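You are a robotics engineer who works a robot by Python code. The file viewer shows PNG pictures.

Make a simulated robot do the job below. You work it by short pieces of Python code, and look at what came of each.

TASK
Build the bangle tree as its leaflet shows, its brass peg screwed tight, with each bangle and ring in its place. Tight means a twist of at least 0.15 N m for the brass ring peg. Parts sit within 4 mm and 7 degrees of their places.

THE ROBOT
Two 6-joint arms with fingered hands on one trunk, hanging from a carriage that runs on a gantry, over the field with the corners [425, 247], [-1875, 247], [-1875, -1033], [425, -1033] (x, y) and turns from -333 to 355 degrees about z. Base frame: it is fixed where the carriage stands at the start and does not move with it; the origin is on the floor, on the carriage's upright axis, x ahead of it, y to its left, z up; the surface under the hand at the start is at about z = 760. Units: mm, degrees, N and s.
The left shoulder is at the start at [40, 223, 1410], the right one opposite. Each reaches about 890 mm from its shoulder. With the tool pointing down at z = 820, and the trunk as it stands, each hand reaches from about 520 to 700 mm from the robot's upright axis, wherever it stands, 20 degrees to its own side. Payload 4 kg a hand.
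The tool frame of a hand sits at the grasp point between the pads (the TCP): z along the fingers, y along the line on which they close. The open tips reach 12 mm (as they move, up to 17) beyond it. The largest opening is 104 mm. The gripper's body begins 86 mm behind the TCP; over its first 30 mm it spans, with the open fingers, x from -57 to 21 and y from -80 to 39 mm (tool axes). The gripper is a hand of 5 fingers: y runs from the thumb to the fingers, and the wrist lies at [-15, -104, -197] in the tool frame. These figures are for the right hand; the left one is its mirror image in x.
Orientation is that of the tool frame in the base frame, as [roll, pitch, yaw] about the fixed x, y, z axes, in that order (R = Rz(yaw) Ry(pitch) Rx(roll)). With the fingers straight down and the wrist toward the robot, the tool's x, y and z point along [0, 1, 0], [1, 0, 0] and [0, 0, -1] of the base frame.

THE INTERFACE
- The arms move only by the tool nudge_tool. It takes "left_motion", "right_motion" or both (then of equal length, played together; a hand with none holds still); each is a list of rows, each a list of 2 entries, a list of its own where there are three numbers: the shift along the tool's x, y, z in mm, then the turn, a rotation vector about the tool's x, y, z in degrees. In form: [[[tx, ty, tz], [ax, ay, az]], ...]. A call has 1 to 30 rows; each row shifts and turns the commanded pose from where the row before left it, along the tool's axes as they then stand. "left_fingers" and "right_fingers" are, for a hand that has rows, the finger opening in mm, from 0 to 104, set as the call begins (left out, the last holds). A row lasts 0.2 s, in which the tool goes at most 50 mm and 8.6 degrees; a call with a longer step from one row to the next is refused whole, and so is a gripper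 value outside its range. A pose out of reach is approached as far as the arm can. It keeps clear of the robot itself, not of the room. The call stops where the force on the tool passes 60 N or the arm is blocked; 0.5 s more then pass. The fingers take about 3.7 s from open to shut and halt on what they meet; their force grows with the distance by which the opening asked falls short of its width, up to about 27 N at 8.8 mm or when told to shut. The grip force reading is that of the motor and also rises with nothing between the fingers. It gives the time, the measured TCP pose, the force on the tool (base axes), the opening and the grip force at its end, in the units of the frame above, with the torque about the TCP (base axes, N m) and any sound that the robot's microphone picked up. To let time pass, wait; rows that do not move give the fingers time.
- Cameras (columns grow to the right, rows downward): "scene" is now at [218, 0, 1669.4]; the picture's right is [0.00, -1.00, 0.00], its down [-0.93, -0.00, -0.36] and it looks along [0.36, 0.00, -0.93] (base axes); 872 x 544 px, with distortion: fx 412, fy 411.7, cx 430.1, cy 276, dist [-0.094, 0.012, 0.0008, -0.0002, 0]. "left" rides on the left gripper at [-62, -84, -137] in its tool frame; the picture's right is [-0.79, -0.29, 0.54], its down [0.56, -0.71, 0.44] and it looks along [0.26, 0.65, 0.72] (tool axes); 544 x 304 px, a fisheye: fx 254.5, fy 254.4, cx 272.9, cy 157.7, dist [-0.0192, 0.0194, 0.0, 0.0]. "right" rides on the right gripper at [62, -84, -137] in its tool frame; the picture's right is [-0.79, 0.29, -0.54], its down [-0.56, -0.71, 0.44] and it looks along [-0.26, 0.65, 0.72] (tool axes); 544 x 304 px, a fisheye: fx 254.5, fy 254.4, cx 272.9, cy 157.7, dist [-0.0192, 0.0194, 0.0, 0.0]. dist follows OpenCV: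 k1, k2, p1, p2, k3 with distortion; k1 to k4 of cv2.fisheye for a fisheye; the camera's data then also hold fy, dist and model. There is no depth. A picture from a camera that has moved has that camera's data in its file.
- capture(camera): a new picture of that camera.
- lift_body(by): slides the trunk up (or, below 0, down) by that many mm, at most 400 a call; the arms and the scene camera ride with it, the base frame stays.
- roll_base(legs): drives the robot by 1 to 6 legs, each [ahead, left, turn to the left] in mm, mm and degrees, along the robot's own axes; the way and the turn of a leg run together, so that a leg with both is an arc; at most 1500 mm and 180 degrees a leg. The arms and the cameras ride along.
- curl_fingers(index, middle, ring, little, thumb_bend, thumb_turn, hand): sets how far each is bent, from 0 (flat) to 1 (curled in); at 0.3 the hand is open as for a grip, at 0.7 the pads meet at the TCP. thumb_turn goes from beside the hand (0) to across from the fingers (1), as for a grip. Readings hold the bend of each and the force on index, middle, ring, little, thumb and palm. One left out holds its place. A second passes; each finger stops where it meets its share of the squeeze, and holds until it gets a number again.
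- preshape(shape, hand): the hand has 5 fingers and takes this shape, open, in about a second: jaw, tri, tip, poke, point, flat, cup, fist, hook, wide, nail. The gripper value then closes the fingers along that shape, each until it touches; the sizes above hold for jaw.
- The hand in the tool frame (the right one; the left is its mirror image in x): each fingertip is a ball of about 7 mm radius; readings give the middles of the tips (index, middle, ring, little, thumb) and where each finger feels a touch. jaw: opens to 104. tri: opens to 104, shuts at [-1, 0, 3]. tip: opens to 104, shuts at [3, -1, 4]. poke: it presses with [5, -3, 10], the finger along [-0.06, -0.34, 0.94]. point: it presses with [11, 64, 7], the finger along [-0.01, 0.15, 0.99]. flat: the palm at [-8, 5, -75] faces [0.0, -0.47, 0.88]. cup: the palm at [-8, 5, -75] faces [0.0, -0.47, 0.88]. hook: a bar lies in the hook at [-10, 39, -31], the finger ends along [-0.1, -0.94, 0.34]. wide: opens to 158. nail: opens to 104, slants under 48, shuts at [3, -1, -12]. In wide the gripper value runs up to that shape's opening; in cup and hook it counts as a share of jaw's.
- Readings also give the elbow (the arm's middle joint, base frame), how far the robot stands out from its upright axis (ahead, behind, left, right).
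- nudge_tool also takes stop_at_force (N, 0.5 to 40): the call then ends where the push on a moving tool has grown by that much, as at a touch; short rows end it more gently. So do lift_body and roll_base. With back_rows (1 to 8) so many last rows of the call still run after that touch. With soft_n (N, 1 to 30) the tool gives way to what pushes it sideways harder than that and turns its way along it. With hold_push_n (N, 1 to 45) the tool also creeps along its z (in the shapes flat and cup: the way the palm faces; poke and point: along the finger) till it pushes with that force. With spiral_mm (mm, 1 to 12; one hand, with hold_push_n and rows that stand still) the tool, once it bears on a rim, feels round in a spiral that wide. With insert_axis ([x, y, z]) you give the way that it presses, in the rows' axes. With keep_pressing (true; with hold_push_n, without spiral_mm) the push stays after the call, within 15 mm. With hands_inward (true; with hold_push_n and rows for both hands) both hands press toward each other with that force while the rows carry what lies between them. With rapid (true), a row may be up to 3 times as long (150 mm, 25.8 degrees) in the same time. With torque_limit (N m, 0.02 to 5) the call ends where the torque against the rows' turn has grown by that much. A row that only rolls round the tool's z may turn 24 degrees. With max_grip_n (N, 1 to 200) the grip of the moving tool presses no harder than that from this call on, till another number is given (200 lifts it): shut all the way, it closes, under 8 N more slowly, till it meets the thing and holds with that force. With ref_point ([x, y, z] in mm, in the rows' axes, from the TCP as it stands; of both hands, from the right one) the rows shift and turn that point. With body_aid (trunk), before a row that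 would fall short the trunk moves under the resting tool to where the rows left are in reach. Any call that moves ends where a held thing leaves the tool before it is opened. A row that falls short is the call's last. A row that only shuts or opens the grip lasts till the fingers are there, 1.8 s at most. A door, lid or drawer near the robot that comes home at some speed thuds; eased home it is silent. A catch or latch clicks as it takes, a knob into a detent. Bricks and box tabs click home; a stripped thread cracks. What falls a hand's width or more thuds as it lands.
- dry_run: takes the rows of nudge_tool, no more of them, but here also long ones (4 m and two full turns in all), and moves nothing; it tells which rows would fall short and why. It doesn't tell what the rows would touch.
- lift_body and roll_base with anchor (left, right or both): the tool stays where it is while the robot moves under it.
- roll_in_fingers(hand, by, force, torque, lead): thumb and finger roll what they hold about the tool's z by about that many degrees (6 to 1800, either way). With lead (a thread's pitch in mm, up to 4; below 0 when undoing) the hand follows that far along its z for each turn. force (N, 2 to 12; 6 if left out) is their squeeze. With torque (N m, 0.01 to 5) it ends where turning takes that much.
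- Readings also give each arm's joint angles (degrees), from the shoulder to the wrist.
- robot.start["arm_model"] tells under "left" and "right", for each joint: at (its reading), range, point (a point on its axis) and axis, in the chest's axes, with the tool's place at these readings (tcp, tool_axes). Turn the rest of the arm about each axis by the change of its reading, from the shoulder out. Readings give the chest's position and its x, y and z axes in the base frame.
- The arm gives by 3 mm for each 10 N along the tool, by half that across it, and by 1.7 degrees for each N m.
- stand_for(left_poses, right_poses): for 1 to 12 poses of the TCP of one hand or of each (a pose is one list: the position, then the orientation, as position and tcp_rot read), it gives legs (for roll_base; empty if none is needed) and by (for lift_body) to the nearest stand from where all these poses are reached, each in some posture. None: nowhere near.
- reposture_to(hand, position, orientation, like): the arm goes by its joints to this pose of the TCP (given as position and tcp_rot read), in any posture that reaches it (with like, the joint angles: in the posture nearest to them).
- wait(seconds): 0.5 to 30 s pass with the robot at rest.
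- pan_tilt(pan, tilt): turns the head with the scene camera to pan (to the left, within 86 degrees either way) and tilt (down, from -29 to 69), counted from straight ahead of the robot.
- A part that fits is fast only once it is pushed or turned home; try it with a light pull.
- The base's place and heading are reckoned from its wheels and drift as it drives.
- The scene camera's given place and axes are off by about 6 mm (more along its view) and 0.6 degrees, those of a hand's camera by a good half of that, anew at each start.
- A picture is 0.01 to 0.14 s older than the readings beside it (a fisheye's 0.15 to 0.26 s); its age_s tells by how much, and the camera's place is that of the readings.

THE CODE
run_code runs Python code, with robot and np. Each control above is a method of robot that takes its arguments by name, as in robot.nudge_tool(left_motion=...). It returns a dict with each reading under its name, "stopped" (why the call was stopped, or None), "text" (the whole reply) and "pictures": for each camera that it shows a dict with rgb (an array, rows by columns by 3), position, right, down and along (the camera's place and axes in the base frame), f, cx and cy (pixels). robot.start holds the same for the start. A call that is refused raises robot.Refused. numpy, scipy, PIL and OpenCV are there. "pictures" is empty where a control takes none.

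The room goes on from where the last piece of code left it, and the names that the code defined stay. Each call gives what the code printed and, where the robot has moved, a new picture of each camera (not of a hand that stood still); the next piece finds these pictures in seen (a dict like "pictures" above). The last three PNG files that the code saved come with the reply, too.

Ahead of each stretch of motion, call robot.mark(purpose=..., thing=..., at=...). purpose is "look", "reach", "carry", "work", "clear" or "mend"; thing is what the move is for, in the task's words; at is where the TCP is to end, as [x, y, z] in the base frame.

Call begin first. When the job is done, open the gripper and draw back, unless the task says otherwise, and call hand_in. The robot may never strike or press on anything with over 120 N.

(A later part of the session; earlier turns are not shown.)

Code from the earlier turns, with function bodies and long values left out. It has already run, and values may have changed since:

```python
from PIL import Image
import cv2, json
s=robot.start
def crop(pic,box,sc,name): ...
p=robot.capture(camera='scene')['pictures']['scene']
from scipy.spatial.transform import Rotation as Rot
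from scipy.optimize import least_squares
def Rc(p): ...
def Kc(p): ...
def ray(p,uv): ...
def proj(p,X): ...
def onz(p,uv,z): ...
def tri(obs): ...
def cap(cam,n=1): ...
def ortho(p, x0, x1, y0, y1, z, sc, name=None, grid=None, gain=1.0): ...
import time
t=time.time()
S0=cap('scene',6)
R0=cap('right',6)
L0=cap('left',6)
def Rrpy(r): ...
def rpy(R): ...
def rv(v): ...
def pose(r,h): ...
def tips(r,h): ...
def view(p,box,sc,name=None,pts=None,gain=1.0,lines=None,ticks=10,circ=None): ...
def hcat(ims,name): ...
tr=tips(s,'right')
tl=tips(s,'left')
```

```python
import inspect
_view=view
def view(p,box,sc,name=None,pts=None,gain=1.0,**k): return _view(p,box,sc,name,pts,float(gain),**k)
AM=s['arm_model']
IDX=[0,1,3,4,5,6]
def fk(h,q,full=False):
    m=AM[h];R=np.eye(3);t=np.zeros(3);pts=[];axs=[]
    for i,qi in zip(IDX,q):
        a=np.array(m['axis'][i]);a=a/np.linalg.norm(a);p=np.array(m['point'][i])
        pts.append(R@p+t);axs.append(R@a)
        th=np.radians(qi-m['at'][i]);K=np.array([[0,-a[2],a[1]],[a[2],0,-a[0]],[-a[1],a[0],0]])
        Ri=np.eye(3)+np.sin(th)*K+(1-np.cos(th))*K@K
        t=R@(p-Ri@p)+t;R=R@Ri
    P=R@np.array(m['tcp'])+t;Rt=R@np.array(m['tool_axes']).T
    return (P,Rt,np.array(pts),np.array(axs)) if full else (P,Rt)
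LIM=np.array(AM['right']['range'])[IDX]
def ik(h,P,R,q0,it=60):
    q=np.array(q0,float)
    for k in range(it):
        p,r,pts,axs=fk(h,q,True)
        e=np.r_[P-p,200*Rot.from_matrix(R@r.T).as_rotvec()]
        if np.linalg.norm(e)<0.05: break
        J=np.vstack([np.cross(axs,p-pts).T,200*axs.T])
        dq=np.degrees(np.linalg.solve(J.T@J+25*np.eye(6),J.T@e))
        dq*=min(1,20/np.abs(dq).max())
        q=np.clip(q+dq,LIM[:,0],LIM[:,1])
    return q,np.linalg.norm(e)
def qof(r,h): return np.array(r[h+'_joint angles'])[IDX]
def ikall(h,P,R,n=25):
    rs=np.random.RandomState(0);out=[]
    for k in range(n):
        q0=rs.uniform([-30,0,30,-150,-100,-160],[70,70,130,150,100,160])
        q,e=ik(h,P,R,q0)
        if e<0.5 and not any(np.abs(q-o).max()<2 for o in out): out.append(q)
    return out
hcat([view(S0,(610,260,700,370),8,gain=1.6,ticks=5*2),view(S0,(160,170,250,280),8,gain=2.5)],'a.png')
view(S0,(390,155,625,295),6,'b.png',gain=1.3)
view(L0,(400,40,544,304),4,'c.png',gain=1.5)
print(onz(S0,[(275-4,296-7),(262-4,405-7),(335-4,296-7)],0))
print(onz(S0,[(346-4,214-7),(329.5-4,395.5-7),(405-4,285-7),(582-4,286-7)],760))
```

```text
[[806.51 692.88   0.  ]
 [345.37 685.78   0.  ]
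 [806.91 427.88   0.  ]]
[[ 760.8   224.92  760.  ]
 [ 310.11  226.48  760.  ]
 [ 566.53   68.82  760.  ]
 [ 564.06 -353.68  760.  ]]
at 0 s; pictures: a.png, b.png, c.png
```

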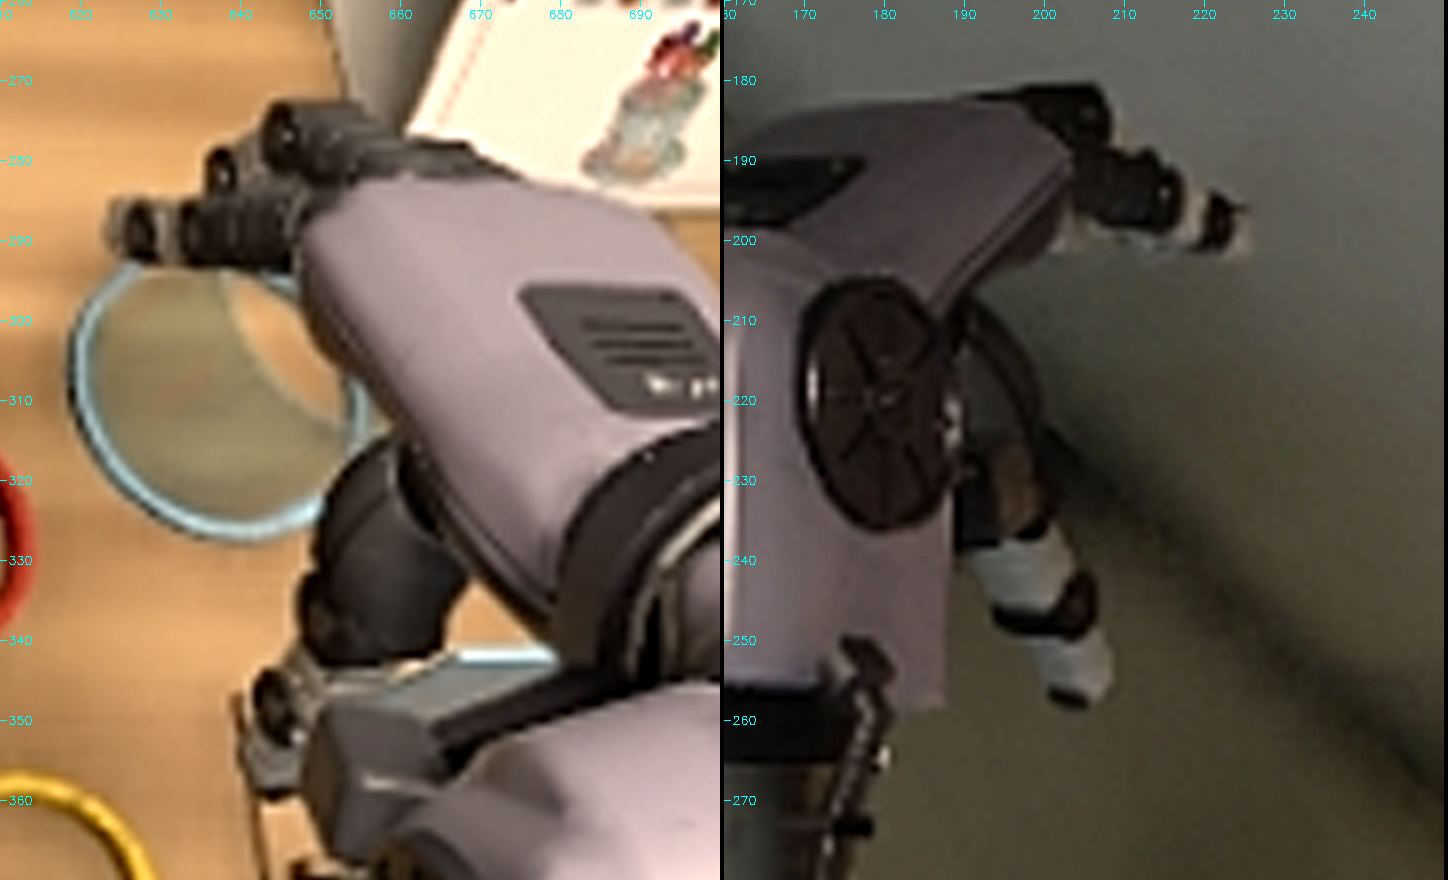

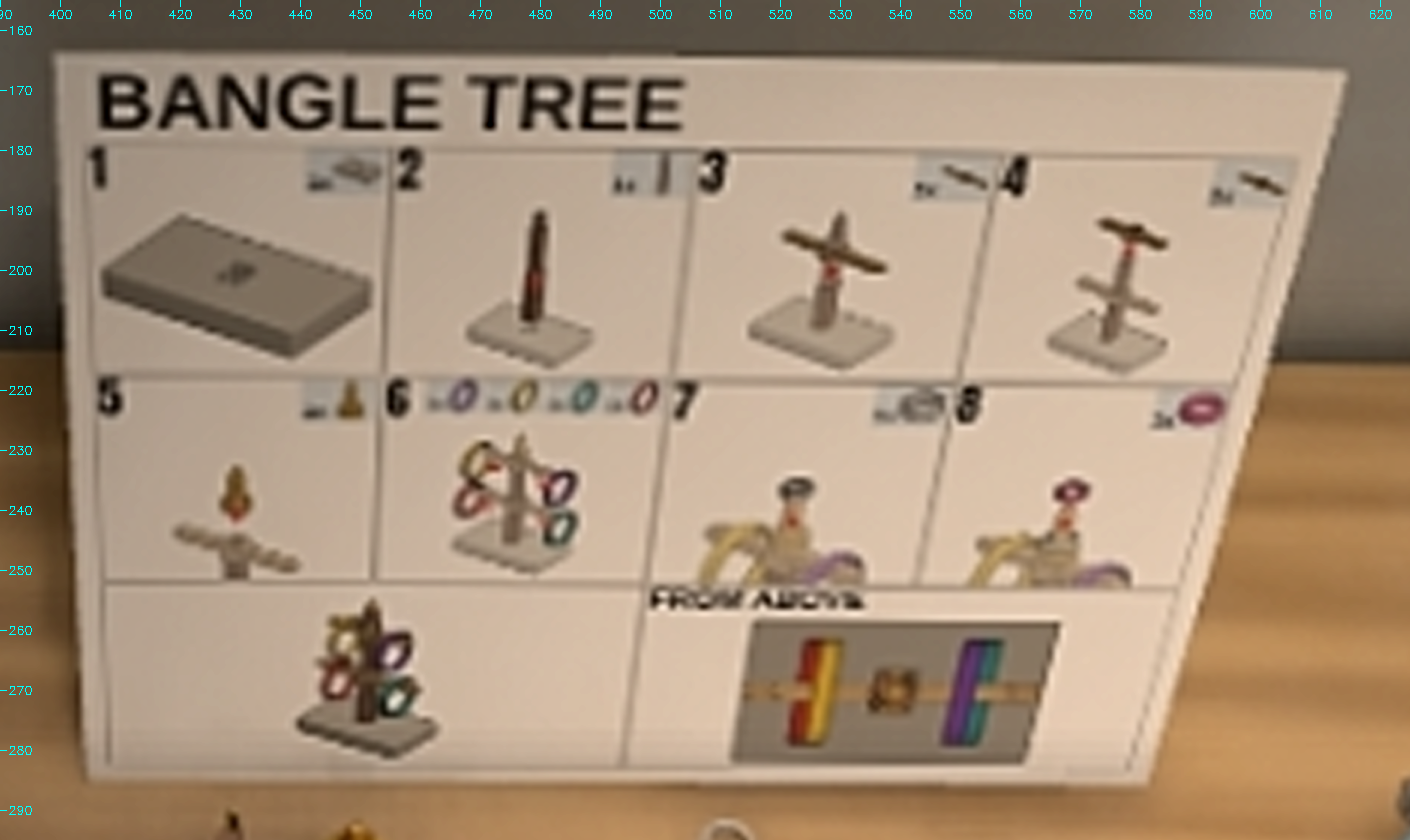

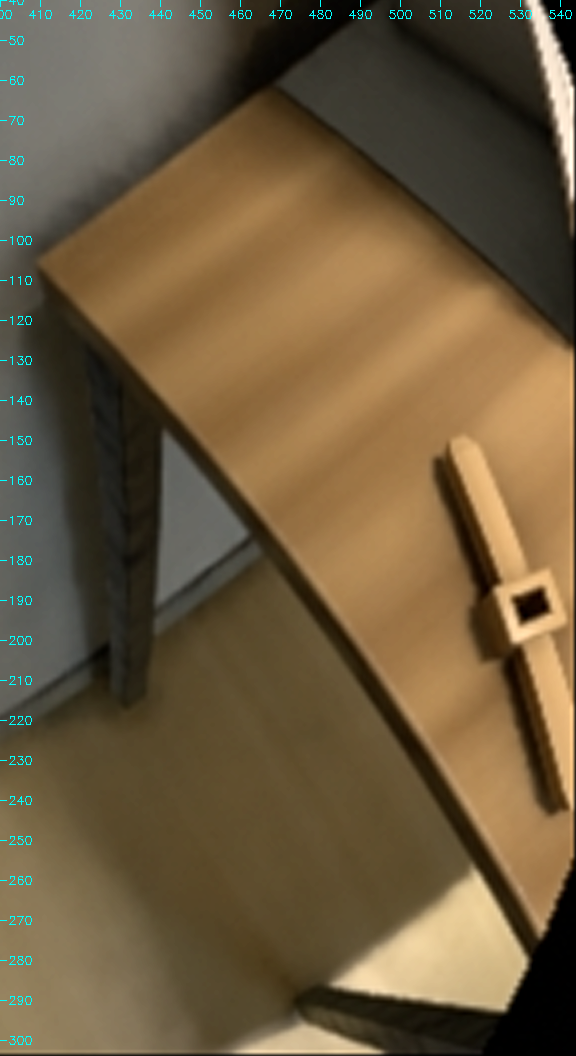

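```python
CAL={c:np.zeros(6) for c in ['scene','right','left']}
def cor(p,cam=None,c=None):
    cam=cam or p['cam']; c=CAL[cam] if c is None else c
    raw=p.get('raw',p); R0_=Rc(raw); u,_,vt=np.linalg.svd(R0_); R0_=u@vt
    R=R0_@rv(c[3:]); q=dict(raw); q['raw']=raw; q['cam']=cam
    q['position']=raw['position']+R0_@c[:3]; q['right'],q['down'],q['along']=R.T
    return q
S0['cam']='scene';R0['cam']='right';L0['cam']='left'
def o2uv(p,j,i): return proj(p,[620-i/2.2,250-j/2.2,760])[0]
OBS=[]
for n,(j,i) in dict(pink=(826,305),silver=(967,219),purple=(1186,313),red=(1400,380),teal=(1141,592),b1=(615,438),b2=(987,375),b3=(1024,592),lBL=(418,157),lBR=(1342,160),hole=(820,513)).items(): OBS.append((S0,n,o2uv(S0,j,i),.4))
for n,(j,i) in dict(pink=(817,256),silver=(956,168),purple=(1177,258),red=(1394,324),teal=(1135,541),b1=(570,389),b2=(960,320),b3=(1001,546),lBL=(404,108),lBR=(1332,103),hole=(783,470)).items(): OBS.append((R0,n,o2uv(R0,j,i),.4))
OBS+=[(S0,'lTR',(614.5,166.8),.5),(R0,'lTR',(335,34.3),.5),(S0,'tFL',(346,213.5),.7),(L0,'tFL',(409.5,105),.7),(S0,'sb',o2uv(S0,182,250),.6),(L0,'sb',(533,191.5),.6)]
KN=[(S0,tr[0],(627.3,288),1),(S0,tr[4],(644.5,355),1),(S0,tl[0],(222.3,198.5),1),(S0,tl[4],(204.5,254.5),1),
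    (R0,tr[0],(279.5,142),2),(R0,tr[1],(299,155),2),(R0,tr[4],(240,286),3),(L0,tl[0],(262,143.5),2),(L0,tl[1],(243,158),2),(L0,tl[4],(304,294),3)]
ZP=dict(pink=(763,3),silver=(763,3),purple=(764,3),red=(764,3),teal=(764,3),lBL=(761,3),lBR=(761,3),tFL=(760,3))
def ba(OBS,KN,ZP,verbose=True):
    names=sorted({o[1] for o in OBS}); cams=['scene','right','left']
    X0=[]
    for n in names:
        ob=[(cor(o[0]),o[2]) for o in OBS if o[1]==n]
        X0.append(onz(ob[0][0],ob[0][1],ZP[n][0])[0] if n in ZP else tri(ob)[0])
    sig=dict(scene=[5,5,8,.6,.6,.6],right=[2.5,2.5,4,.35,.35,.35],left=[2.5,2.5,4,.35,.35,.35])
    def res(x):
        C={c:x[6*i:6*i+6] for i,c in enumerate(cams)};X=dict(zip(names,x[18:].reshape(-1,3)));r=[];ch={}
        def g(p):
            if id(p) not in ch: ch[id(p)]=cor(p,c=C[p['cam']])
            return ch[id(p)]
        for p,n,uv,sg in OBS: r.extend((proj(g(p),X[n])[0]-uv)/sg)
        for p,Xk,uv,sg in KN: r.extend((proj(g(p),Xk)[0]-uv)/sg)
        for n,(z,sg) in ZP.items():
            if n in X: r.append((X[n][2]-z)/sg)
        for c in cams: r.extend(C[c]/sig[c])
        return np.array(r)
    o=least_squares(res,np.r_[np.concatenate([CAL[c] for c in cams]),np.ravel(X0)],loss='soft_l1',f_scale=2)
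    sd=np.sqrt(np.diag(np.linalg.inv(o.jac.T@o.jac)))
    for i,c in enumerate(cams):
        CAL[c]=o.x[6*i:6*i+6]; print(c,CAL[c],sd[6*i:6*i+6])
    X=dict(zip(names,o.x[18:].reshape(-1,3)))
    if verbose:
        for k,n in enumerate(names): print(n,X[n],sd[18+3*k:21+3*k],[np.round(o.fun[2*i:2*i+2]*ob[3],1).tolist() for i,ob in enumerate(OBS) if ob[1]==n])
        print('known',[np.round(o.fun[2*(len(OBS)+i):2*(len(OBS)+i)+2]*k[3],1).tolist() for i,k in enumerate(KN)])
    return X
PT=ba(OBS,KN,ZP)
ortho(cor(S0),320,600,-80,220,778,5,'a.png',20,1.3)
view(R0,(0,20,150,170),9,'b.png',gain=1.6)
```

```text
scene [-1.11 -1.98 -2.55  0.82 -0.38 -0.42] [3.92 3.63 1.63 0.26 0.23 0.13]
right [-0.89  0.87 -4.16 -0.31 -0.24  0.1 ] [1.25 1.37 1.79 0.26 0.25 0.16]
left [ 3.84 -0.54  4.54 -0.15  0.13  0.05] [1.37 1.36 2.54 0.3  0.3  0.27]
b1 [431.34 -22.93 783.38] [1.53 1.25 2.35] [[0.0, -0.2], [-0.1, 0.1]]
b2 [ 461.98 -189.41  779.24] [1.65 1.06 2.63] [[0.0, -0.1], [-0.1, 0.1]]
b3 [ 364.36 -206.66  778.43] [1.47 1.08 2.89] [[0.0, 0.1], [0.0, -0.1]]
hole [ 397.   -114.42  783.57] [1.5  1.16 2.47] [[-0.0, 0.6], [0.2, -0.2]]
lBL [565.13  67.76 761.79] [1.84 1.33 2.13] [[0.0, -0.3], [-0.2, 0.2]]
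lBR [ 566.15 -353.81  762.13] [2.1  1.41 2.5 ] [[-0.2, 0.1], [0.2, 0.1]]
lTR [ 716.11 -353.01 1023.47] [2.63 1.44 2.24] [[-0.2, 0.0], [0.2, 0.0]]
pink [ 497.95 -119.53  761.84] [1.63 1.15 1.99] [[0.1, -0.0], [-0.1, -0.0]]
purple [ 495.29 -283.14  764.05] [1.73 1.13 2.28] [[0.1, -0.2], [-0.1, 0.1]]
red [ 465.49 -380.93  763.63] [1.79 1.46 2.71] [[0.1, -0.1], [-0.1, 0.0]]
sb [513.14 171.64 782.71] [1.94 1.52 4.17] [[-0.1, 0.3], [-0.1, -0.2]]
silver [ 537.31 -183.23  762.63] [1.75 1.12 2.04] [[-0.0, 0.1], [0.1, -0.1]]
tFL [760.51 223.88 761.7 ] [2.76 1.85 2.84] [[0.3, -0.4], [-0.0, 0.4]]
teal [ 367.95 -263.72  762.9 ] [1.51 1.1  2.36] [[0.1, -0.2], [-0.1, 0.1]]
known [[-0.3, 1.4], [0.2, -0.4], [0.2, 1.2], [-0.9, -1.1], [-0.2, -0.4], [0.4, 1.0], [0.5, -1.8], [1.3, -0.3], [1.2, -0.5], [-1.3, 0.4]]
at 0 s; pictures: a.png, b.png
```

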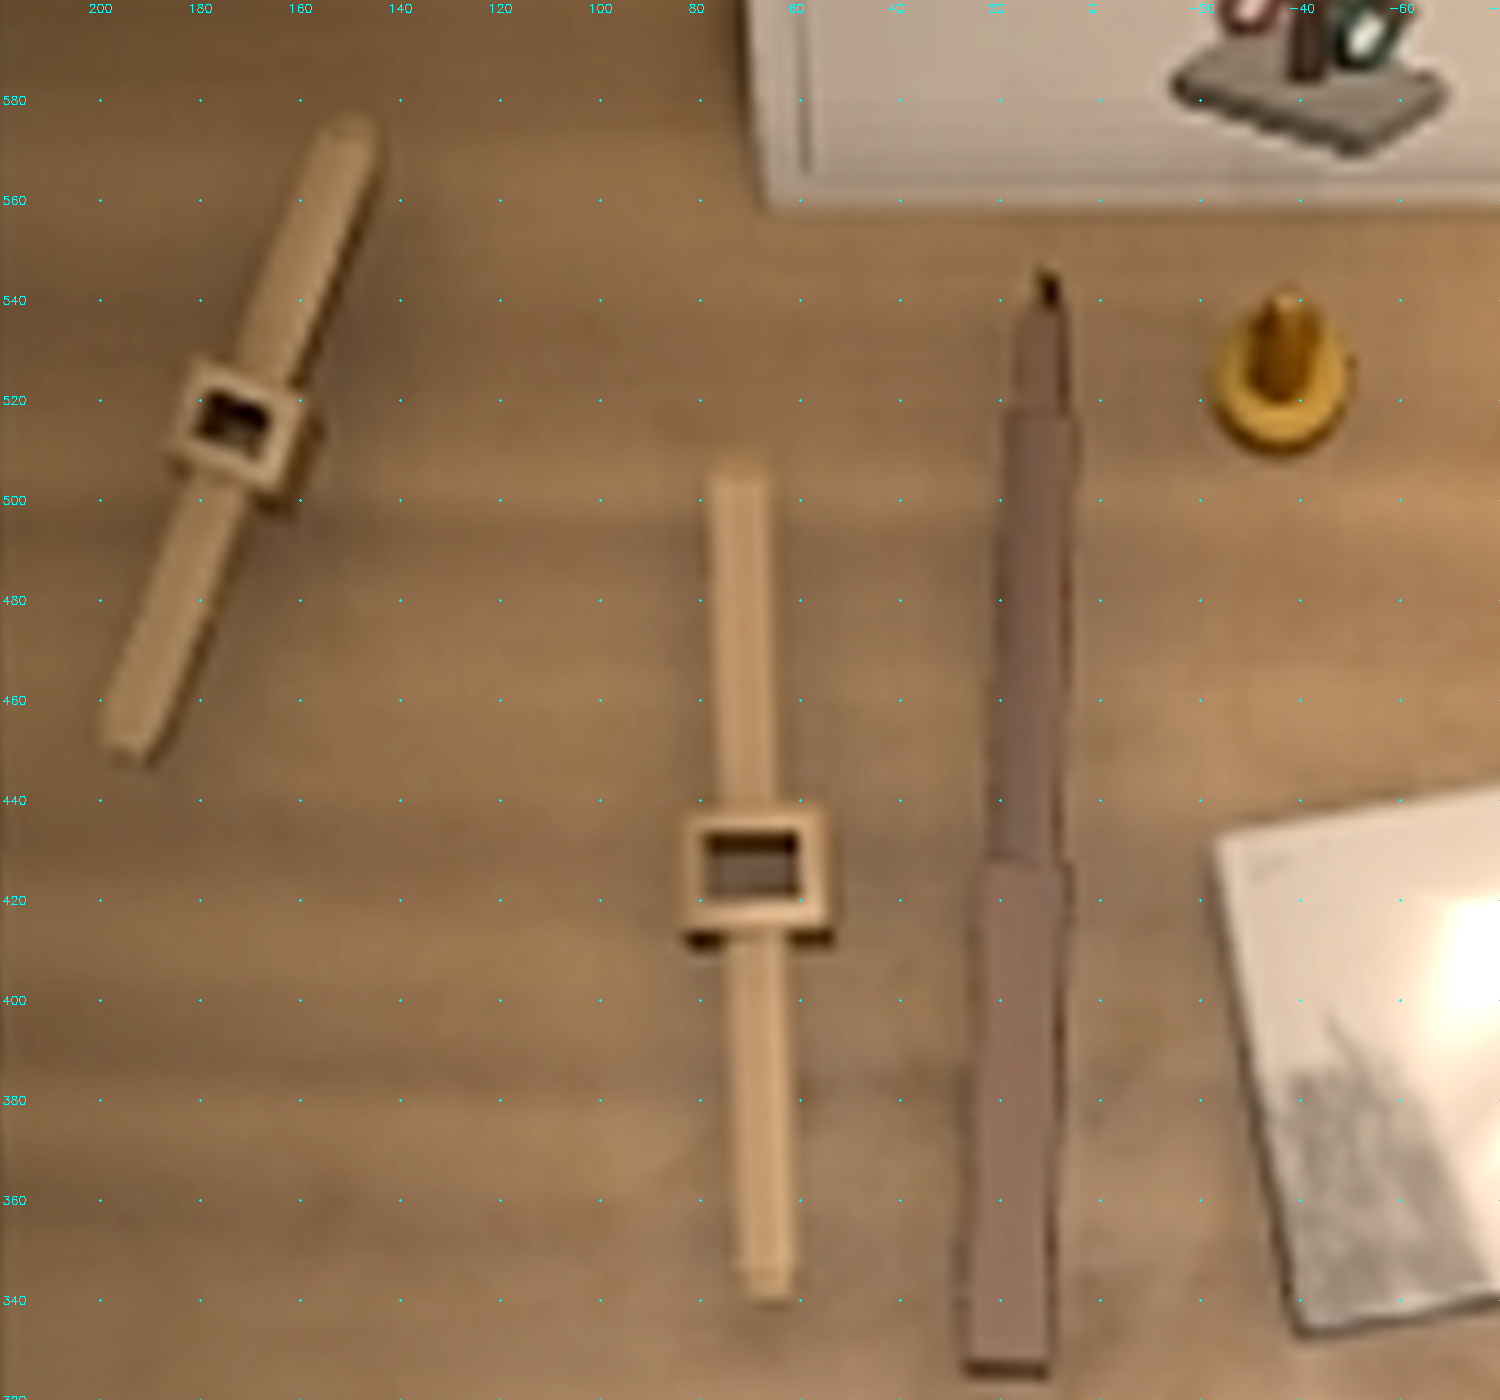

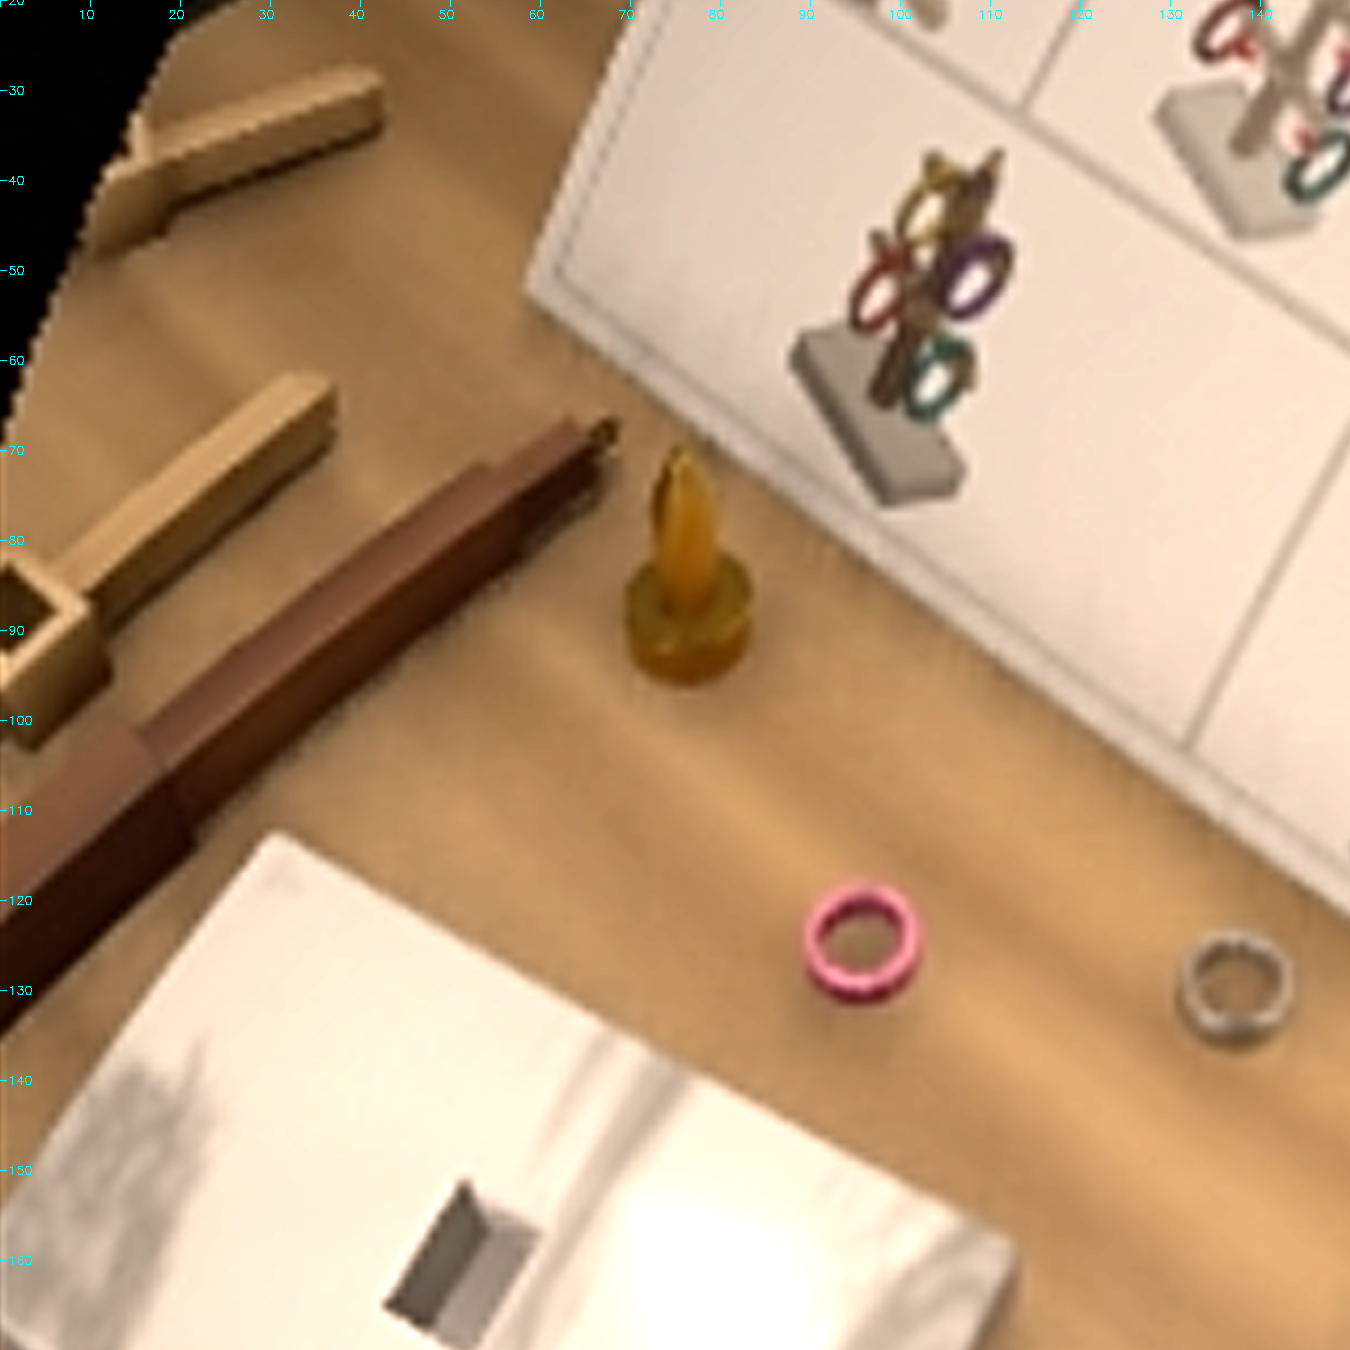

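```python
Z=np.array([0,0,1.])
def hd(a): return np.array([np.cos(np.radians(a)),np.sin(np.radians(a)),0])
def frame(z,y):
    z=np.array(z,float);z/=np.linalg.norm(z);y=np.array(y,float);y=y-z*(y@z);y/=np.linalg.norm(y);return np.c_[np.cross(y,z),y,z]
def down(a): return frame(-Z,hd(a))
H=np.array([398,-115,780.]);U=hd(10.2);V=hd(100.2)
sd_=lambda a:np.sin(np.radians(a));cd_=lambda a:np.cos(np.radians(a))
def keyposes():
    K={}
    t=20
    K['postL']=('left',[(np.array([407,15.5,772]),frame(-Z*cd_(t)-hd(-2)*sd_(t),hd(-92)))])
    K['postLi']=('left',[(H+Z*66,frame(U*cd_(t)-Z*sd_(t),-V))])
    K['postR']=('right',[(np.array([407,15.5,772]),frame(-Z*cd_(t)-hd(-2)*sd_(t),hd(88)))])
    K['postRi']=('right',[(H+Z*66,frame(U*cd_(t)-Z*sd_(t),V))])
    K['long']=('left',[(np.array([457,70,770]),frame(-Z*cd_(t)-hd(2)*sd_(t),hd(-88)))])
    K['short']=('left',[(np.array([542,162,770]),frame(-Z*cd_(0)-hd(-21)*sd_(0),hd(-111)))])
    K['shortN']=('left',[(np.array([486,184,770]),down(69))])
    K['barTop']=('left',[(H+V*30+Z*225,frame(-Z*cd_(t)-V*sd_(t),U))])
    K['barLow']=('left',[(H+V*30+Z*95,frame(-Z*cd_(t)-V*sd_(t),U))])
    K['peg']=('left',[(np.array([527,-36,768]),down(a)) for a in (-20,-50)])
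    K['pegTop']=('left',[(H+Z*210,down(a)) for a in (-20,-50)])
    K['ring']=('right',[(np.array([537,-183,764]),down(a)) for a in (0,30)])
    K['ringTop']=('right',[(H+Z*265,down(a)) for a in (0,30,60)])
    K['purple']=('right',[(np.array([495,-283,767]),down(a)) for a in (0,30)])
    K['teal']=('right',[(np.array([368,-264,767]),down(a)) for a in (0,30)])
    K['red']=('left',[(np.array([465,-381,767]),down(a)) for a in (-20,-50,-80)])
    K['yellow']=('left',[(np.array([358,-404,767]),down(a)) for a in (-20,-50,-80)])
    for n,z in (('lo',80),('hi',170)):
        K['hR'+n]=('right',[(H-V*50+Z*z,frame(V,U*cd_(a)-Z*sd_(a))) for a in (0,30,60)])
        K['hL'+n]=('left',[(H+V*50+Z*z,frame(-V,U*cd_(a)-Z*sd_(a))) for a in (0,30,60)])
    return K
K=keyposes()
def margin(q): return np.minimum(q-LIM[:,0],LIM[:,1]-q).min()
def study(st,show=True,K=K):
    Rb=rv([0,0,st[2]]);C=np.array([st[0],st[1],st[3]]);out={}
    for n,(h,ps) in K.items():
        best=(-99,None,None)
        for k,(P,R) in enumerate(ps):
            for q0 in ([10,25,90,20,-70,0],[10,25,90,60,-70,-60],[10,25,90,-60,-70,60],[10,25,90,0,50,0]):
                q,e=ik(h,Rb.T@(P-C),Rb.T@R,q0,30)
                m=margin(q) if e<1 else -e/10
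                if m>best[0]: best=(m,k,q)
                if e<1: break
        out[n]=best
        if show: print(' ',n,round(best[0],1),best[1],np.round(best[2]))
    return out
for st in ([0,0,0,1409],[-120,-130,0,1350],[-100,-130,0,1409]):
    print(st);study(st)
```

```text
[0, 0, 0, 1409]
  postL 8.2 0 [ 30. -15.  36.  27. -82. -84.]
  postLi -13.8 0 [-20. -23.  63. -65.  25. -65.]
  postR 5.8 0 [ 29. -17.  37.  26. -78. -79.]
  postRi 4.2 0 [ -20.    2.   99.   81.  -47. -168.]
  long -1.4 0 [ 35.  -8.  31.  32. -81. -84.]
  short -4.6 0 [  41.   -2.   28.   31.  -83. -117.]
  shortN 5.8 0 [ 15. -17.  45. -60. -64. 102.]
  barTop -13.8 0 [ -31.  -23.  124. -164.   59.  151.]
  barLow -5.9 0 [ -21.  -23.  100. -164.   39.  172.]
  peg 1.1 1 [ 26. -22.  39.   9. -40. -50.]
  pegTop -8.6 1 [ -10.  -23.  111. -164.   81.  114.]
  ring 19.5 1 [ 16.  -4.  60.  20. -45. -40.]
  ringTop 6.0 1 [  -1.    5.  128. -158.   93.  160.]
  purple 31.3 1 [  9.   8.  70.  34. -50. -44.]
  teal 30.9 1 [-14.   8.  94.  31. -49. -40.]
  red -22.5 2 [  30.  -23.   24. -164.   35.  135.]
  yellow -25.9 2 [  24.  -23.   22. -164.   29.  138.]
  hRlo 39.9 1 [  2.  17.  68.  95. -69.  11.]
  hLlo 13.3 0 [ -7. -10.  68. 111. -47. -42.]
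  hRhi 45.0 1 [ -6.  22.  94.  94. -66.  30.]
  hLhi 10.9 2 [ -15.  -12.   92. -131.   58. -121.]
[-120, -130, 0, 1350]
  postL -3.5 0 [ 46.  -2.  26.  34. -91. -89.]
  postLi 3.9 0 [ -7. -19.  73. -94.  22. -12.]
  postR -7.9 0 [  41.  -15.   22. -156.   70.  105.]
  postRi 3.3 0 [  -3.  -20.   91.   51.  -51. -157.]
  long -7.0 0 [ 58.   2.   5.  35. -83. -95.]
  short -12.1 0 [  61.    7.    6.   34.  -85. -129.]
  shortN 18.8 0 [ 37.  -4.  27. -46. -59.  94.]
  barTop -16.2 0 [ 11. -23. 112. -28. -81.   4.]
  barLow -7.7 0 [  3. -23.  96. -18. -59.  11.]
  peg 10.0 0 [ 38. -13.  32.  -2. -34. -14.]
  pegTop 0.8 1 [  21.  -11.   97. -163.   92.  136.]
  ring -1.4 1 [ 54. -14.   2.   9. -22. -28.]
  ringTop 1.2 2 [  28.  -15.   96. -163.  102.  131.]
  purple 16.5 1 [ 29.  -6.  51.  15. -48. -35.]
  teal 11.1 1 [  4. -12.  85.   8. -58. -35.]
  red -11.9 2 [  42.  -22.   22. -164.   45.  119.]
  yellow -10.7 2 [  45.  -23.    2. -159.   32.  108.]
  hRlo 26.5 0 [ 25.   3.  42. 103. -68. -25.]
  hLlo 27.0 0 [  4.   4.  71. 108. -46. -20.]
  hRhi 26.0 0 [ 13.   3.  78.  92. -64.   1.]
  hLhi 25.0 0 [ -2.   2.  96.  88. -43.   6.]
[-100, -130, 0, 1409]
  postL -5.5 0 [ 49.  -2.   9.  34. -79. -96.]
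  postLi 1.7 0 [  -8.  -21.   84.   60.  -26. -166.]
  postR -9.9 0 [ 35. -23.  33.  17. -70. -65.]
  postRi 4.0 0 [  -3.  -16.   81.   63.  -45. -168.]
  long -8.5 0 [  39.   10.   22. -140.   83.   76.]
  short -13.5 0 [  55.    7.    8.   34.  -81. -126.]
  shortN 20.9 0 [ 41.   4.  23. 141.  54. -93.]
  barTop -14.5 0 [  3. -23. 110. -24. -71.   4.]
  barLow -5.0 0 [ -1. -23.  89. -16. -49.  13.]
  peg -1.2 0 [ 36. -12.  24.  -2. -25. -14.]
  pegTop 1.3 1 [  14.  -10.   95. -163.   84.  132.]
  ring -3.4 1 [ 35. -14.  29.   2. -30. -25.]
  ringTop 0.8 2 [  20.  -15.   96. -163.   95.  127.]
  purple 17.2 1 [ 31.  -6.  37.  20. -37. -41.]
  teal 12.5 1 [  3. -11.  76.  11. -48. -38.]
  red -22.0 1 [ 34. -23.  22. -11. -28. -29.]
  yellow -10.9 2 [  29.  -23.   24. -164.   38.  115.]
  hRlo 24.3 1 [ 21.   1.  47.  82. -64.   9.]
  hLlo 27.6 0 [ 10.   5.  50. 121. -53. -39.]
  hRhi 26.4 0 [ 14.   3.  65.  98. -65. -12.]
  hLhi 26.6 0 [ -2.   4.  85. 101. -44. -10.]
at 0 s; pictures: none, as the robot has not moved
```

```python
t=20
KL={k:v for k,v in K.items() if v[0]=='left'}
KL['longN']=('left',[(np.array([394,68,770]),frame(-Z*cd_(t)+hd(2)*sd_(t),hd(92)))])
KL['peg']=('left',[(np.array([527,-36,768]),down(a)) for a in (0,)])
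KL['pegTop']=('left',[(H+Z*210,down(a)) for a in (0,)])
print(list(KL))
for st in ([0,-330,0,1380],[0,-400,0,1380],[0,-400,0,1340],[-50,-400,0,1340],[-50,-350,0,1340],[0,-300,-10,1380],[-50,-300,-10,1350],[0,-450,10,1380],[30,-400,0,1400],[-50,-200,-20,1350],[0,-200,-20,1400],[0,-150,-30,1400]):
    o=study(st,False,KL);print(st,[int(v[0]) for v in o.values()])
```

```text
['postL', 'postLi', 'long', 'short', 'shortN', 'barTop', 'barLow', 'peg', 'pegTop', 'red', 'yellow', 'hLlo', 'hLhi', 'longN']
[0, -330, 0, 1380] [18, 16, -5, -11, 38, 6, 26, 25, 3, 11, 4, 53, 39, 26]
[0, -400, 0, 1380] [-3, 7, -8, -16, 37, 9, 28, 34, 11, 5, 13, 54, 44, 35]
[0, -400, 0, 1340] [15, 24, -6, -15, 46, 4, 22, 35, 6, 7, 10, 52, 38, 36]
[-50, -400, 0, 1340] [-3, 30, -10, -18, 31, 12, 29, 33, 15, 6, 12, 51, 44, 35]
[-50, -350, 0, 1340] [-2, 32, -7, -15, 39, 10, 27, 28, 11, 3, 6, 54, 40, 28]
[0, -300, -10, 1380] [16, 14, -1, -6, 45, 1, 22, 31, 7, 3, 7, 39, 36, 29]
[-50, -300, -10, 1350] [14, 30, -4, -9, 45, 4, 22, 32, 11, 5, 8, 45, 35, 30]
[0, -450, 10, 1380] [-7, 10, -11, -19, -2, 18, 37, 29, 19, 3, 11, 44, 49, 32]
[30, -400, 0, 1400] [-2, 36, -6, -16, 40, 8, 28, 34, 9, 5, 13, 53, 42, 35]
[-50, -200, -20, 1350] [20, 15, 21, -5, 39, 1, 20, 29, -2, 4, 3, 38, 33, 24]
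[0, -200, -20, 1400] [26, 13, 26, -4, 42, 1, 16, 27, -6, 2, 4, 34, 31, 21]
[0, -150, -30, 1400] [36, 7, 36, 31, 41, 0, 13, 29, -7, 6, 4, 31, 25, 20]
at 0 s; pictures: none, as the robot has not moved
```

```python
def study2(st,K):
    Rb=rv([0,0,st[2]]);C=np.array([st[0],st[1],st[3]])
    for n,(h,ps) in K.items():
        for k,(P,R) in enumerate(ps):
            qs=ikall(h,Rb.T@(P-C),Rb.T@R,10)
            print(' ',n,k,[np.round(q).astype(int).tolist() for q in qs if abs(q[3])<140])
KL.pop('long');KL.pop('short')
for st in ([-10,-350,0,1360],[0,-480,0,1360]):
    print(st);study2(st,KL)
```

```text
[-10, -350, 0, 1360]
  postL 0 [[39, 18, 26, 44, -98, -106]]
  postLi 0 [[-25, 10, 88, -64, 29, -15], [-27, 13, 111, 77, -25, -148]]
  shortN 0 [[17, 18, 53, -20, -56, 75]]
  barTop 0 [[-60, 120, 129, -23, -39, 158], [-11, 56, 125, -136, 59, -132], [-12, 19, 138, 21, -83, 33]]
  barLow 0 [[-17, 11, 119, 17, -61, 21]]
  peg 0 [[10, 5, 74, 7, -47, -2]]
  pegTop 0 [[-3, -13, 132, -10, -92, -9]]
  red 0 []
  red 1 []
  red 2 [[19, -23, 62, 15, -72, -78]]
  yellow 0 []
  yellow 1 []
  yellow 2 []
  hLlo 0 [[-5, 21, 47, -41, 70, 132]]
  hLlo 1 [[-13, 35, 84, 118, -48, 16]]
  hLlo 2 [[-12, 35, 91, 95, -57, 61], [-9, 31, 66, -76, 62, -145]]
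  hLhi 0 [[-16, 28, 75, -38, 57, 144]]
  hLhi 1 [[-22, 48, 104, 122, -35, 28]]
  hLhi 2 [[-16, 42, 85, -72, 57, -131], [-19, 49, 109, 99, -49, 76]]
  longN 0 [[-8, 6, 83, -37, -64, 114]]
[0, -480, 0, 1360]
  postL 0 []
  postLi 0 [[-26, 27, 82, -39, 34, -24]]
  shortN 0 [[37, 27, 11, -18, -30, 70]]
  barTop 0 []
  barLow 0 [[-23, 55, 93, -110, 29, -171], [-25, 43, 113, 38, -41, 33]]
  peg 0 [[12, 21, 67, 28, -44, -12], [14, 31, 50, -127, 36, 146]]
  pegTop 0 [[-53, 103, 129, 0, -39, 103], [-17, 42, 133, 24, -73, 28], [-16, 72, 120, -134, 53, -144]]
  red 0 [[-1, -20, 85, -5, -50, -24]]
  red 1 [[5, -13, 84, 17, -66, -55]]
  red 2 [[14, -9, 75, 28, -82, -81]]
  yellow 0 []
  yellow 1 [[-12, -20, 101, 12, -67, -61]]
  yellow 2 [[-4, -15, 95, 21, -85, -83]]
  hLlo 0 []
  hLlo 1 [[-1, 35, 35, -50, 75, 164], [-4, 44, 57, 132, -66, 3]]
  hLlo 2 [[-4, 46, 67, 113, -68, 43], [-1, 40, 42, -67, 76, -160]]
  hLhi 0 [[-9, 38, 53, -29, 74, 142]]
  hLhi 1 []
  hLhi 2 [[-14, 51, 65, -56, 69, -146], [-17, 62, 86, 127, -57, 51]]
  longN 0 [[-8, 23, 77, -20, -57, 114]]
at 0 s; pictures: none, as the robot has not moved
```

```python
t=25
KA=[(np.array([405,15.5,773]),frame(-Z*cd_(t)-hd(-2)*sd_(t),hd(-92)),[39,18,26,44,-98,-106]),
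    (H+Z*60,frame(U*cd_(t)-Z*sd_(t),-V),[-27,13,111,77,-25,-148]),(H+Z*110,frame(U*cd_(t)-Z*sd_(t),-V),[-27,13,111,77,-25,-148])]
t=20
KB=[KL['longN'][1][0]+([-8,6,83,-37,-64,114],),KL['shortN'][1][0]+([17,18,53,-20,-56,75],),(H+V*30+Z*235,KL['barTop'][1][0][1],[-12,19,138,21,-83,33]),
    (np.array([527,-36,768]),down(-10),[10,5,74,7,-47,-2]),(H+Z*230,down(-10),[-3,-13,132,-10,-92,-9])]
def score(h,st,KK):
    Rb=rv([0,0,st[2]]);C=np.array([st[0],st[1],st[3]]);m=99;qs=[]
    for P,R,q0 in KK:
        q,e=ik(h,Rb.T@(P-C),Rb.T@R,q0,25);qs.append(np.round(q).astype(int).tolist())
        m=min(m,-e if e>1 else min(q[1]+23,(q[2]-15)*.6,144-q[2],(abs(q[4])-15)*.7,115-abs(q[4]),172-abs(q[5])))
    return m,qs
res=[]
for hh in (0,-10):
  for x in (-80,-55,-30,-5):
    for y in (-220,-260,-300,-340):
        a=max((score('left',[x,y,hh,z],KA)+(z,) for z in (1320,1350,1380,1409)))
        b=max((score('left',[x,y,hh,z],KB)+(z,) for z in (1380,1409,1440)))
        c=score('left',[x,y,hh,1409],KA+KB)
        res.append((min(a[0],b[0]),hh,x,y,a,b,c[0]))
res.sort(key=lambda r:-r[0])
for r in res[:6]: print(r)
print([(r[1:4],round(r[-1],1)) for r in sorted(res,key=lambda r:-r[-1])[:5]])
```

```text
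(np.float64(9.90809042010477), -10, -80, -260, (np.float64(9.90809042010477), [[34, 20, 43, 52, -105, -87], [-23, -2, 116, 39, -30, -118], [-23, -3, 124, 31, -37, -110]], 1320), (np.float64(10.371487953203633), [[-1, 2, 66, -44, -63, 129], [23, 15, 34, -28, -50, 91], [-7, 3, 128, 5, -79, 29], [18, 6, 54, 10, -35, -6], [0, -13, 123, -10, -85, -7]], 1409), np.float64(-48.16012316648446))
(np.float64(8.090352445405573), -10, -80, -300, (np.float64(8.090352445405573), [[40, 23, 29, 50, -103, -96], [-24, 7, 116, 43, -27, -113], [-25, 8, 124, 35, -32, -104]], 1320), (np.float64(11.26331088923962), [[-3, 7, 74, -37, -66, 123], [20, 20, 42, -21, -54, 85], [-9, 18, 133, 15, -80, 40], [15, 11, 62, 15, -41, -7], [1, -2, 128, -1, -92, -1]], 1380), np.float64(-61.94655903496579))
(np.float64(7.73927566151851), -10, -55, -260, (np.float64(7.73927566151851), [[30, 20, 44, 53, -102, -89], [-26, -1, 113, 46, -26, -126], [-27, -3, 122, 37, -32, -117]], 1350), (np.float64(8.297929323162858), [[-3, 2, 62, -47, -59, 134], [21, 15, 29, -32, -45, 96], [-14, 1, 128, 4, -73, 28], [16, 5, 50, 10, -30, -7], [-6, -14, 123, -10, -79, -8]], 1440), np.float64(-28.366970796080686))
(np.float64(7.286892359048802), -10, -55, -300, (np.float64(7.286892359048802), [[28, 25, 50, 57, -107, -87], [-28, 7, 119, 44, -25, -115], [-29, 7, 127, 35, -31, -105]], 1320), (np.float64(11.213971037396021), [[-6, 7, 71, -39, -62, 128], [18, 19, 39, -23, -50, 88], [-16, 17, 133, 12, -74, 39], [13, 10, 61, 15, -37, -8], [-6, -3, 129, -2, -86, -2]], 1409), np.float64(-41.8518356134223))
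(np.float64(6.446653700593302), -10, -30, -260, (np.float64(7.255913210502404), [[22, 21, 57, 56, -104, -83], [-30, -2, 116, 48, -25, -128], [-31, -4, 125, 39, -32, -120]], 1350), (np.float64(6.446653700593302), [[-7, 1, 66, -47, -59, 134], [14, 15, 40, -29, -49, 94], [-18, 0, 131, 3, -72, 27], [11, 5, 58, 9, -32, -5], [-10, -17, 127, -11, -78, -10]], 1440), np.float64(-9.849243565219385))
(np.float64(6.393932598197883), -10, -30, -300, (np.float64(6.393932598197883), [[20, 27, 61, 62, -108, -82], [-32, 7, 121, 45, -24, -117], [-34, 6, 130, 36, -30, -107]], 1320), (np.float64(11.590381486140505), [[-7, 6, 66, -42, -57, 133], [16, 18, 34, -26, -44, 93], [-22, 15, 132, 10, -68, 37], [10, 9, 58, 16, -32, -9], [-12, -5, 129, -3, -80, -3]], 1440), np.float64(-21.9668595535891))
[((-10, -5, -260), np.float64(1.4)), ((-10, -5, -300), np.float64(1.2)), ((-10, -30, -260), np.float64(-9.8)), ((-10, -5, -340), np.float64(-21.5)), ((-10, -55, -220), np.float64(-21.9))]
at 0 s; pictures: none, as the robot has not moved
```

```python
for t in (20,25):
  KR=[(np.array([405,15.5,773]),frame(-Z*cd_(t)-hd(-2)*sd_(t),hd(88)),[29,-17,37,26,-78,-79]),(np.array([405,15.5,853]),frame(-Z*cd_(t)-hd(-2)*sd_(t),hd(88)),[29,-17,37,26,-78,-79]),
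    (H+Z*60,frame(U*cd_(t)-Z*sd_(t),V),[-20,2,99,81,-47,-168]),(H+Z*110,frame(U*cd_(t)-Z*sd_(t),V),[-20,2,99,81,-47,-168])]
  for z in (1409,1370,1340,1310): print(t,z,score('right',[0,0,0,z],KR))
KC=[(np.array([465,-381,767]),down(-60),[5,-13,84,17,-66,-55]),(np.array([358,-404,767]),down(-80),[-4,-15,95,21,-85,-83]),(np.array([358,-404,840]),down(-80),[-4,-15,95,21,-85,-83]),
    (H+V*50+Z*80,frame(-V,U*cd_(40)-Z*sd_(40)),[-4,46,67,113,-68,43]),(H+V*110+Z*170,frame(-V,U*cd_(50)-Z*sd_(50)),[-17,62,86,127,-57,51])]
res=[]
for hh in (10,0,-10,-20):
  for x in (-110,-80,-50):
    for y in (-300,-350,-400,-450,-500,-550):
        b=max((score('left',[x,y,hh,z],KB+KC)+(z,) for z in (1330,1360,1390)))
        res.append((b[0],hh,x,y,b))
res.sort(key=lambda r:-r[0])
for r in res[:6]: print(r)
```

```text
20 1409 (np.float64(1.856870127118377), [[28, -17, 38, 25, -79, -79], [19, -21, 66, 20, -97, -71], [-19, 3, 97, 82, -47, -169], [-23, 2, 109, 73, -49, -158]])
20 1370 (np.float64(-1.233661506396298), [[22, -19, 55, 22, -89, -75], [18, -23, 75, 19, -104, -69], [-22, 2, 107, 75, -49, -161], [-24, 1, 117, 68, -52, -151]])
20 1340 (np.float64(-19.014327243251806), [[20, -21, 64, 21, -95, -72], [18, -23, 81, 18, -109, -67], [-23, 1, 113, 71, -50, -154], [-25, 0, 123, 64, -54, -145]])
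20 1310 (np.float64(-35.83515475274862), [[19, -22, 71, 20, -101, -70], [18, -23, 85, 17, -114, -65], [-25, 0, 119, 66, -52, -149], [-25, -1, 128, 60, -57, -140]])
25 1409 (np.float64(-2.137391850287214), [[42, -16, 12, 32, -71, -82], [23, -20, 60, 23, -98, -69], [-19, 1, 100, 73, -49, -159], [-22, 0, 111, 65, -52, -149]])
25 1370 (np.float64(1.4220865023559703), [[27, -18, 46, 25, -89, -73], [21, -22, 70, 22, -105, -65], [-21, 0, 109, 67, -52, -151], [-23, -1, 119, 61, -56, -143]])
25 1340 (np.float64(0.010109197575573603), [[24, -19, 57, 24, -96, -70], [21, -23, 76, 22, -110, -63], [-23, -1, 115, 63, -54, -146], [-24, -2, 124, 57, -59, -138]])
25 1310 (np.float64(-15.696777828316474), [[22, -21, 65, 23, -102, -67], [21, -23, 81, 21, -115, -61], [-24, -1, 121, 59, -57, -141], [-24, -3, 130, 54, -62, -133]])
(np.float64(5.968432920376184), -20, -110, -300, (np.float64(5.968432920376184), [[-8, 15, 74, -28, -68, 132], [16, 28, 39, -13, -51, 90], [-27, 48, 132, 15, -61, 73], [11, 20, 61, 20, -37, 0], [-8, 21, 130, 9, -85, 22], [24, -8, 52, 20, -49, -48], [11, -14, 70, 20, -64, -66], [9, -17, 86, 15, -76, -61], [-18, 42, 76, 135, -37, 16], [-35, 67, 87, 163, -32, 19]], 1390))
(np.float64(1.4059678234574768), -10, -110, -350, (np.float64(1.4059678234574768), [[0, 14, 73, -29, -67, 120], [33, 24, 22, -21, -44, 82], [-10, 39, 129, 27, -72, 52], [21, 16, 56, 23, -42, -13], [4, 16, 127, 13, -92, 9], [26, -12, 54, 18, -56, -54], [13, -18, 73, 17, -72, -71], [11, -22, 87, 13, -85, -68], [-8, 40, 76, 118, -46, 29], [-19, 61, 88, 132, -42, 44]], 1360))
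(np.float64(0.4698897889074942), -10, -80, -350, (np.float64(0.4698897889074942), [[-4, 13, 71, -32, -62, 124], [28, 23, 24, -21, -42, 85], [-18, 39, 131, 23, -66, 53], [17, 16, 57, 24, -39, -14], [-4, 15, 129, 11, -87, 9], [22, -13, 55, 18, -53, -56], [9, -18, 72, 17, -68, -74], [6, -23, 88, 12, -81, -71], [-10, 38, 72, 122, -47, 22], [-22, 59, 86, 135, -43, 37]], 1390))
(np.float64(-3.5737323908701617), 0, -50, -450, (np.float64(-3.5737323908701617), [[-1, 19, 78, -22, -63, 109], [42, 24, 12, -21, -36, 71], [-19, 67, 130, 42, -52, 60], [21, 19, 62, 32, -50, -24], [2, 32, 131, 31, -89, 12], [16, -14, 75, 18, -72, -61], [4, -19, 90, 17, -87, -80], [4, -23, 102, 13, -100, -77], [-3, 44, 71, 118, -60, 28], [-9, 61, 79, 129, -60, 43]], 1330))
(np.float64(-24.519090300978622), -10, -50, -350, (np.float64(-24.519090300978622), [[-9, 13, 76, -31, -63, 125], [17, 24, 41, -16, -49, 83], [-26, 43, 135, 20, -62, 60], [10, 16, 66, 23, -40, -10], [-9, 15, 134, 10, -86, 10], [16, -15, 63, 16, -55, -55], [4, -20, 78, 15, -69, -75], [1, -23, 93, 10, -82, -72], [-16, 40, 76, 126, -45, 19], [-29, 63, 89, 145, -39, 29]], 1390))
(np.float64(-27.81980805109972), -10, -80, -400, (np.float64(-27.81980805109972), [[-4, 19, 68, -26, -59, 124], [38, 26, 2, -22, -28, 82], [-33, 65, 127, 23, -43, 76], [18, 21, 53, 33, -38, -21], [-11, 34, 129, 23, -77, 21], [19, -8, 61, 23, -57, -58], [6, -13, 78, 23, -72, -75], [5, -16, 93, 19, -84, -70], [-6, 41, 61, 128, -55, 16], [-19, 61, 76, 140, -51, 31]], 1390))
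at 0 s; pictures: none, as the robot has not moved
```

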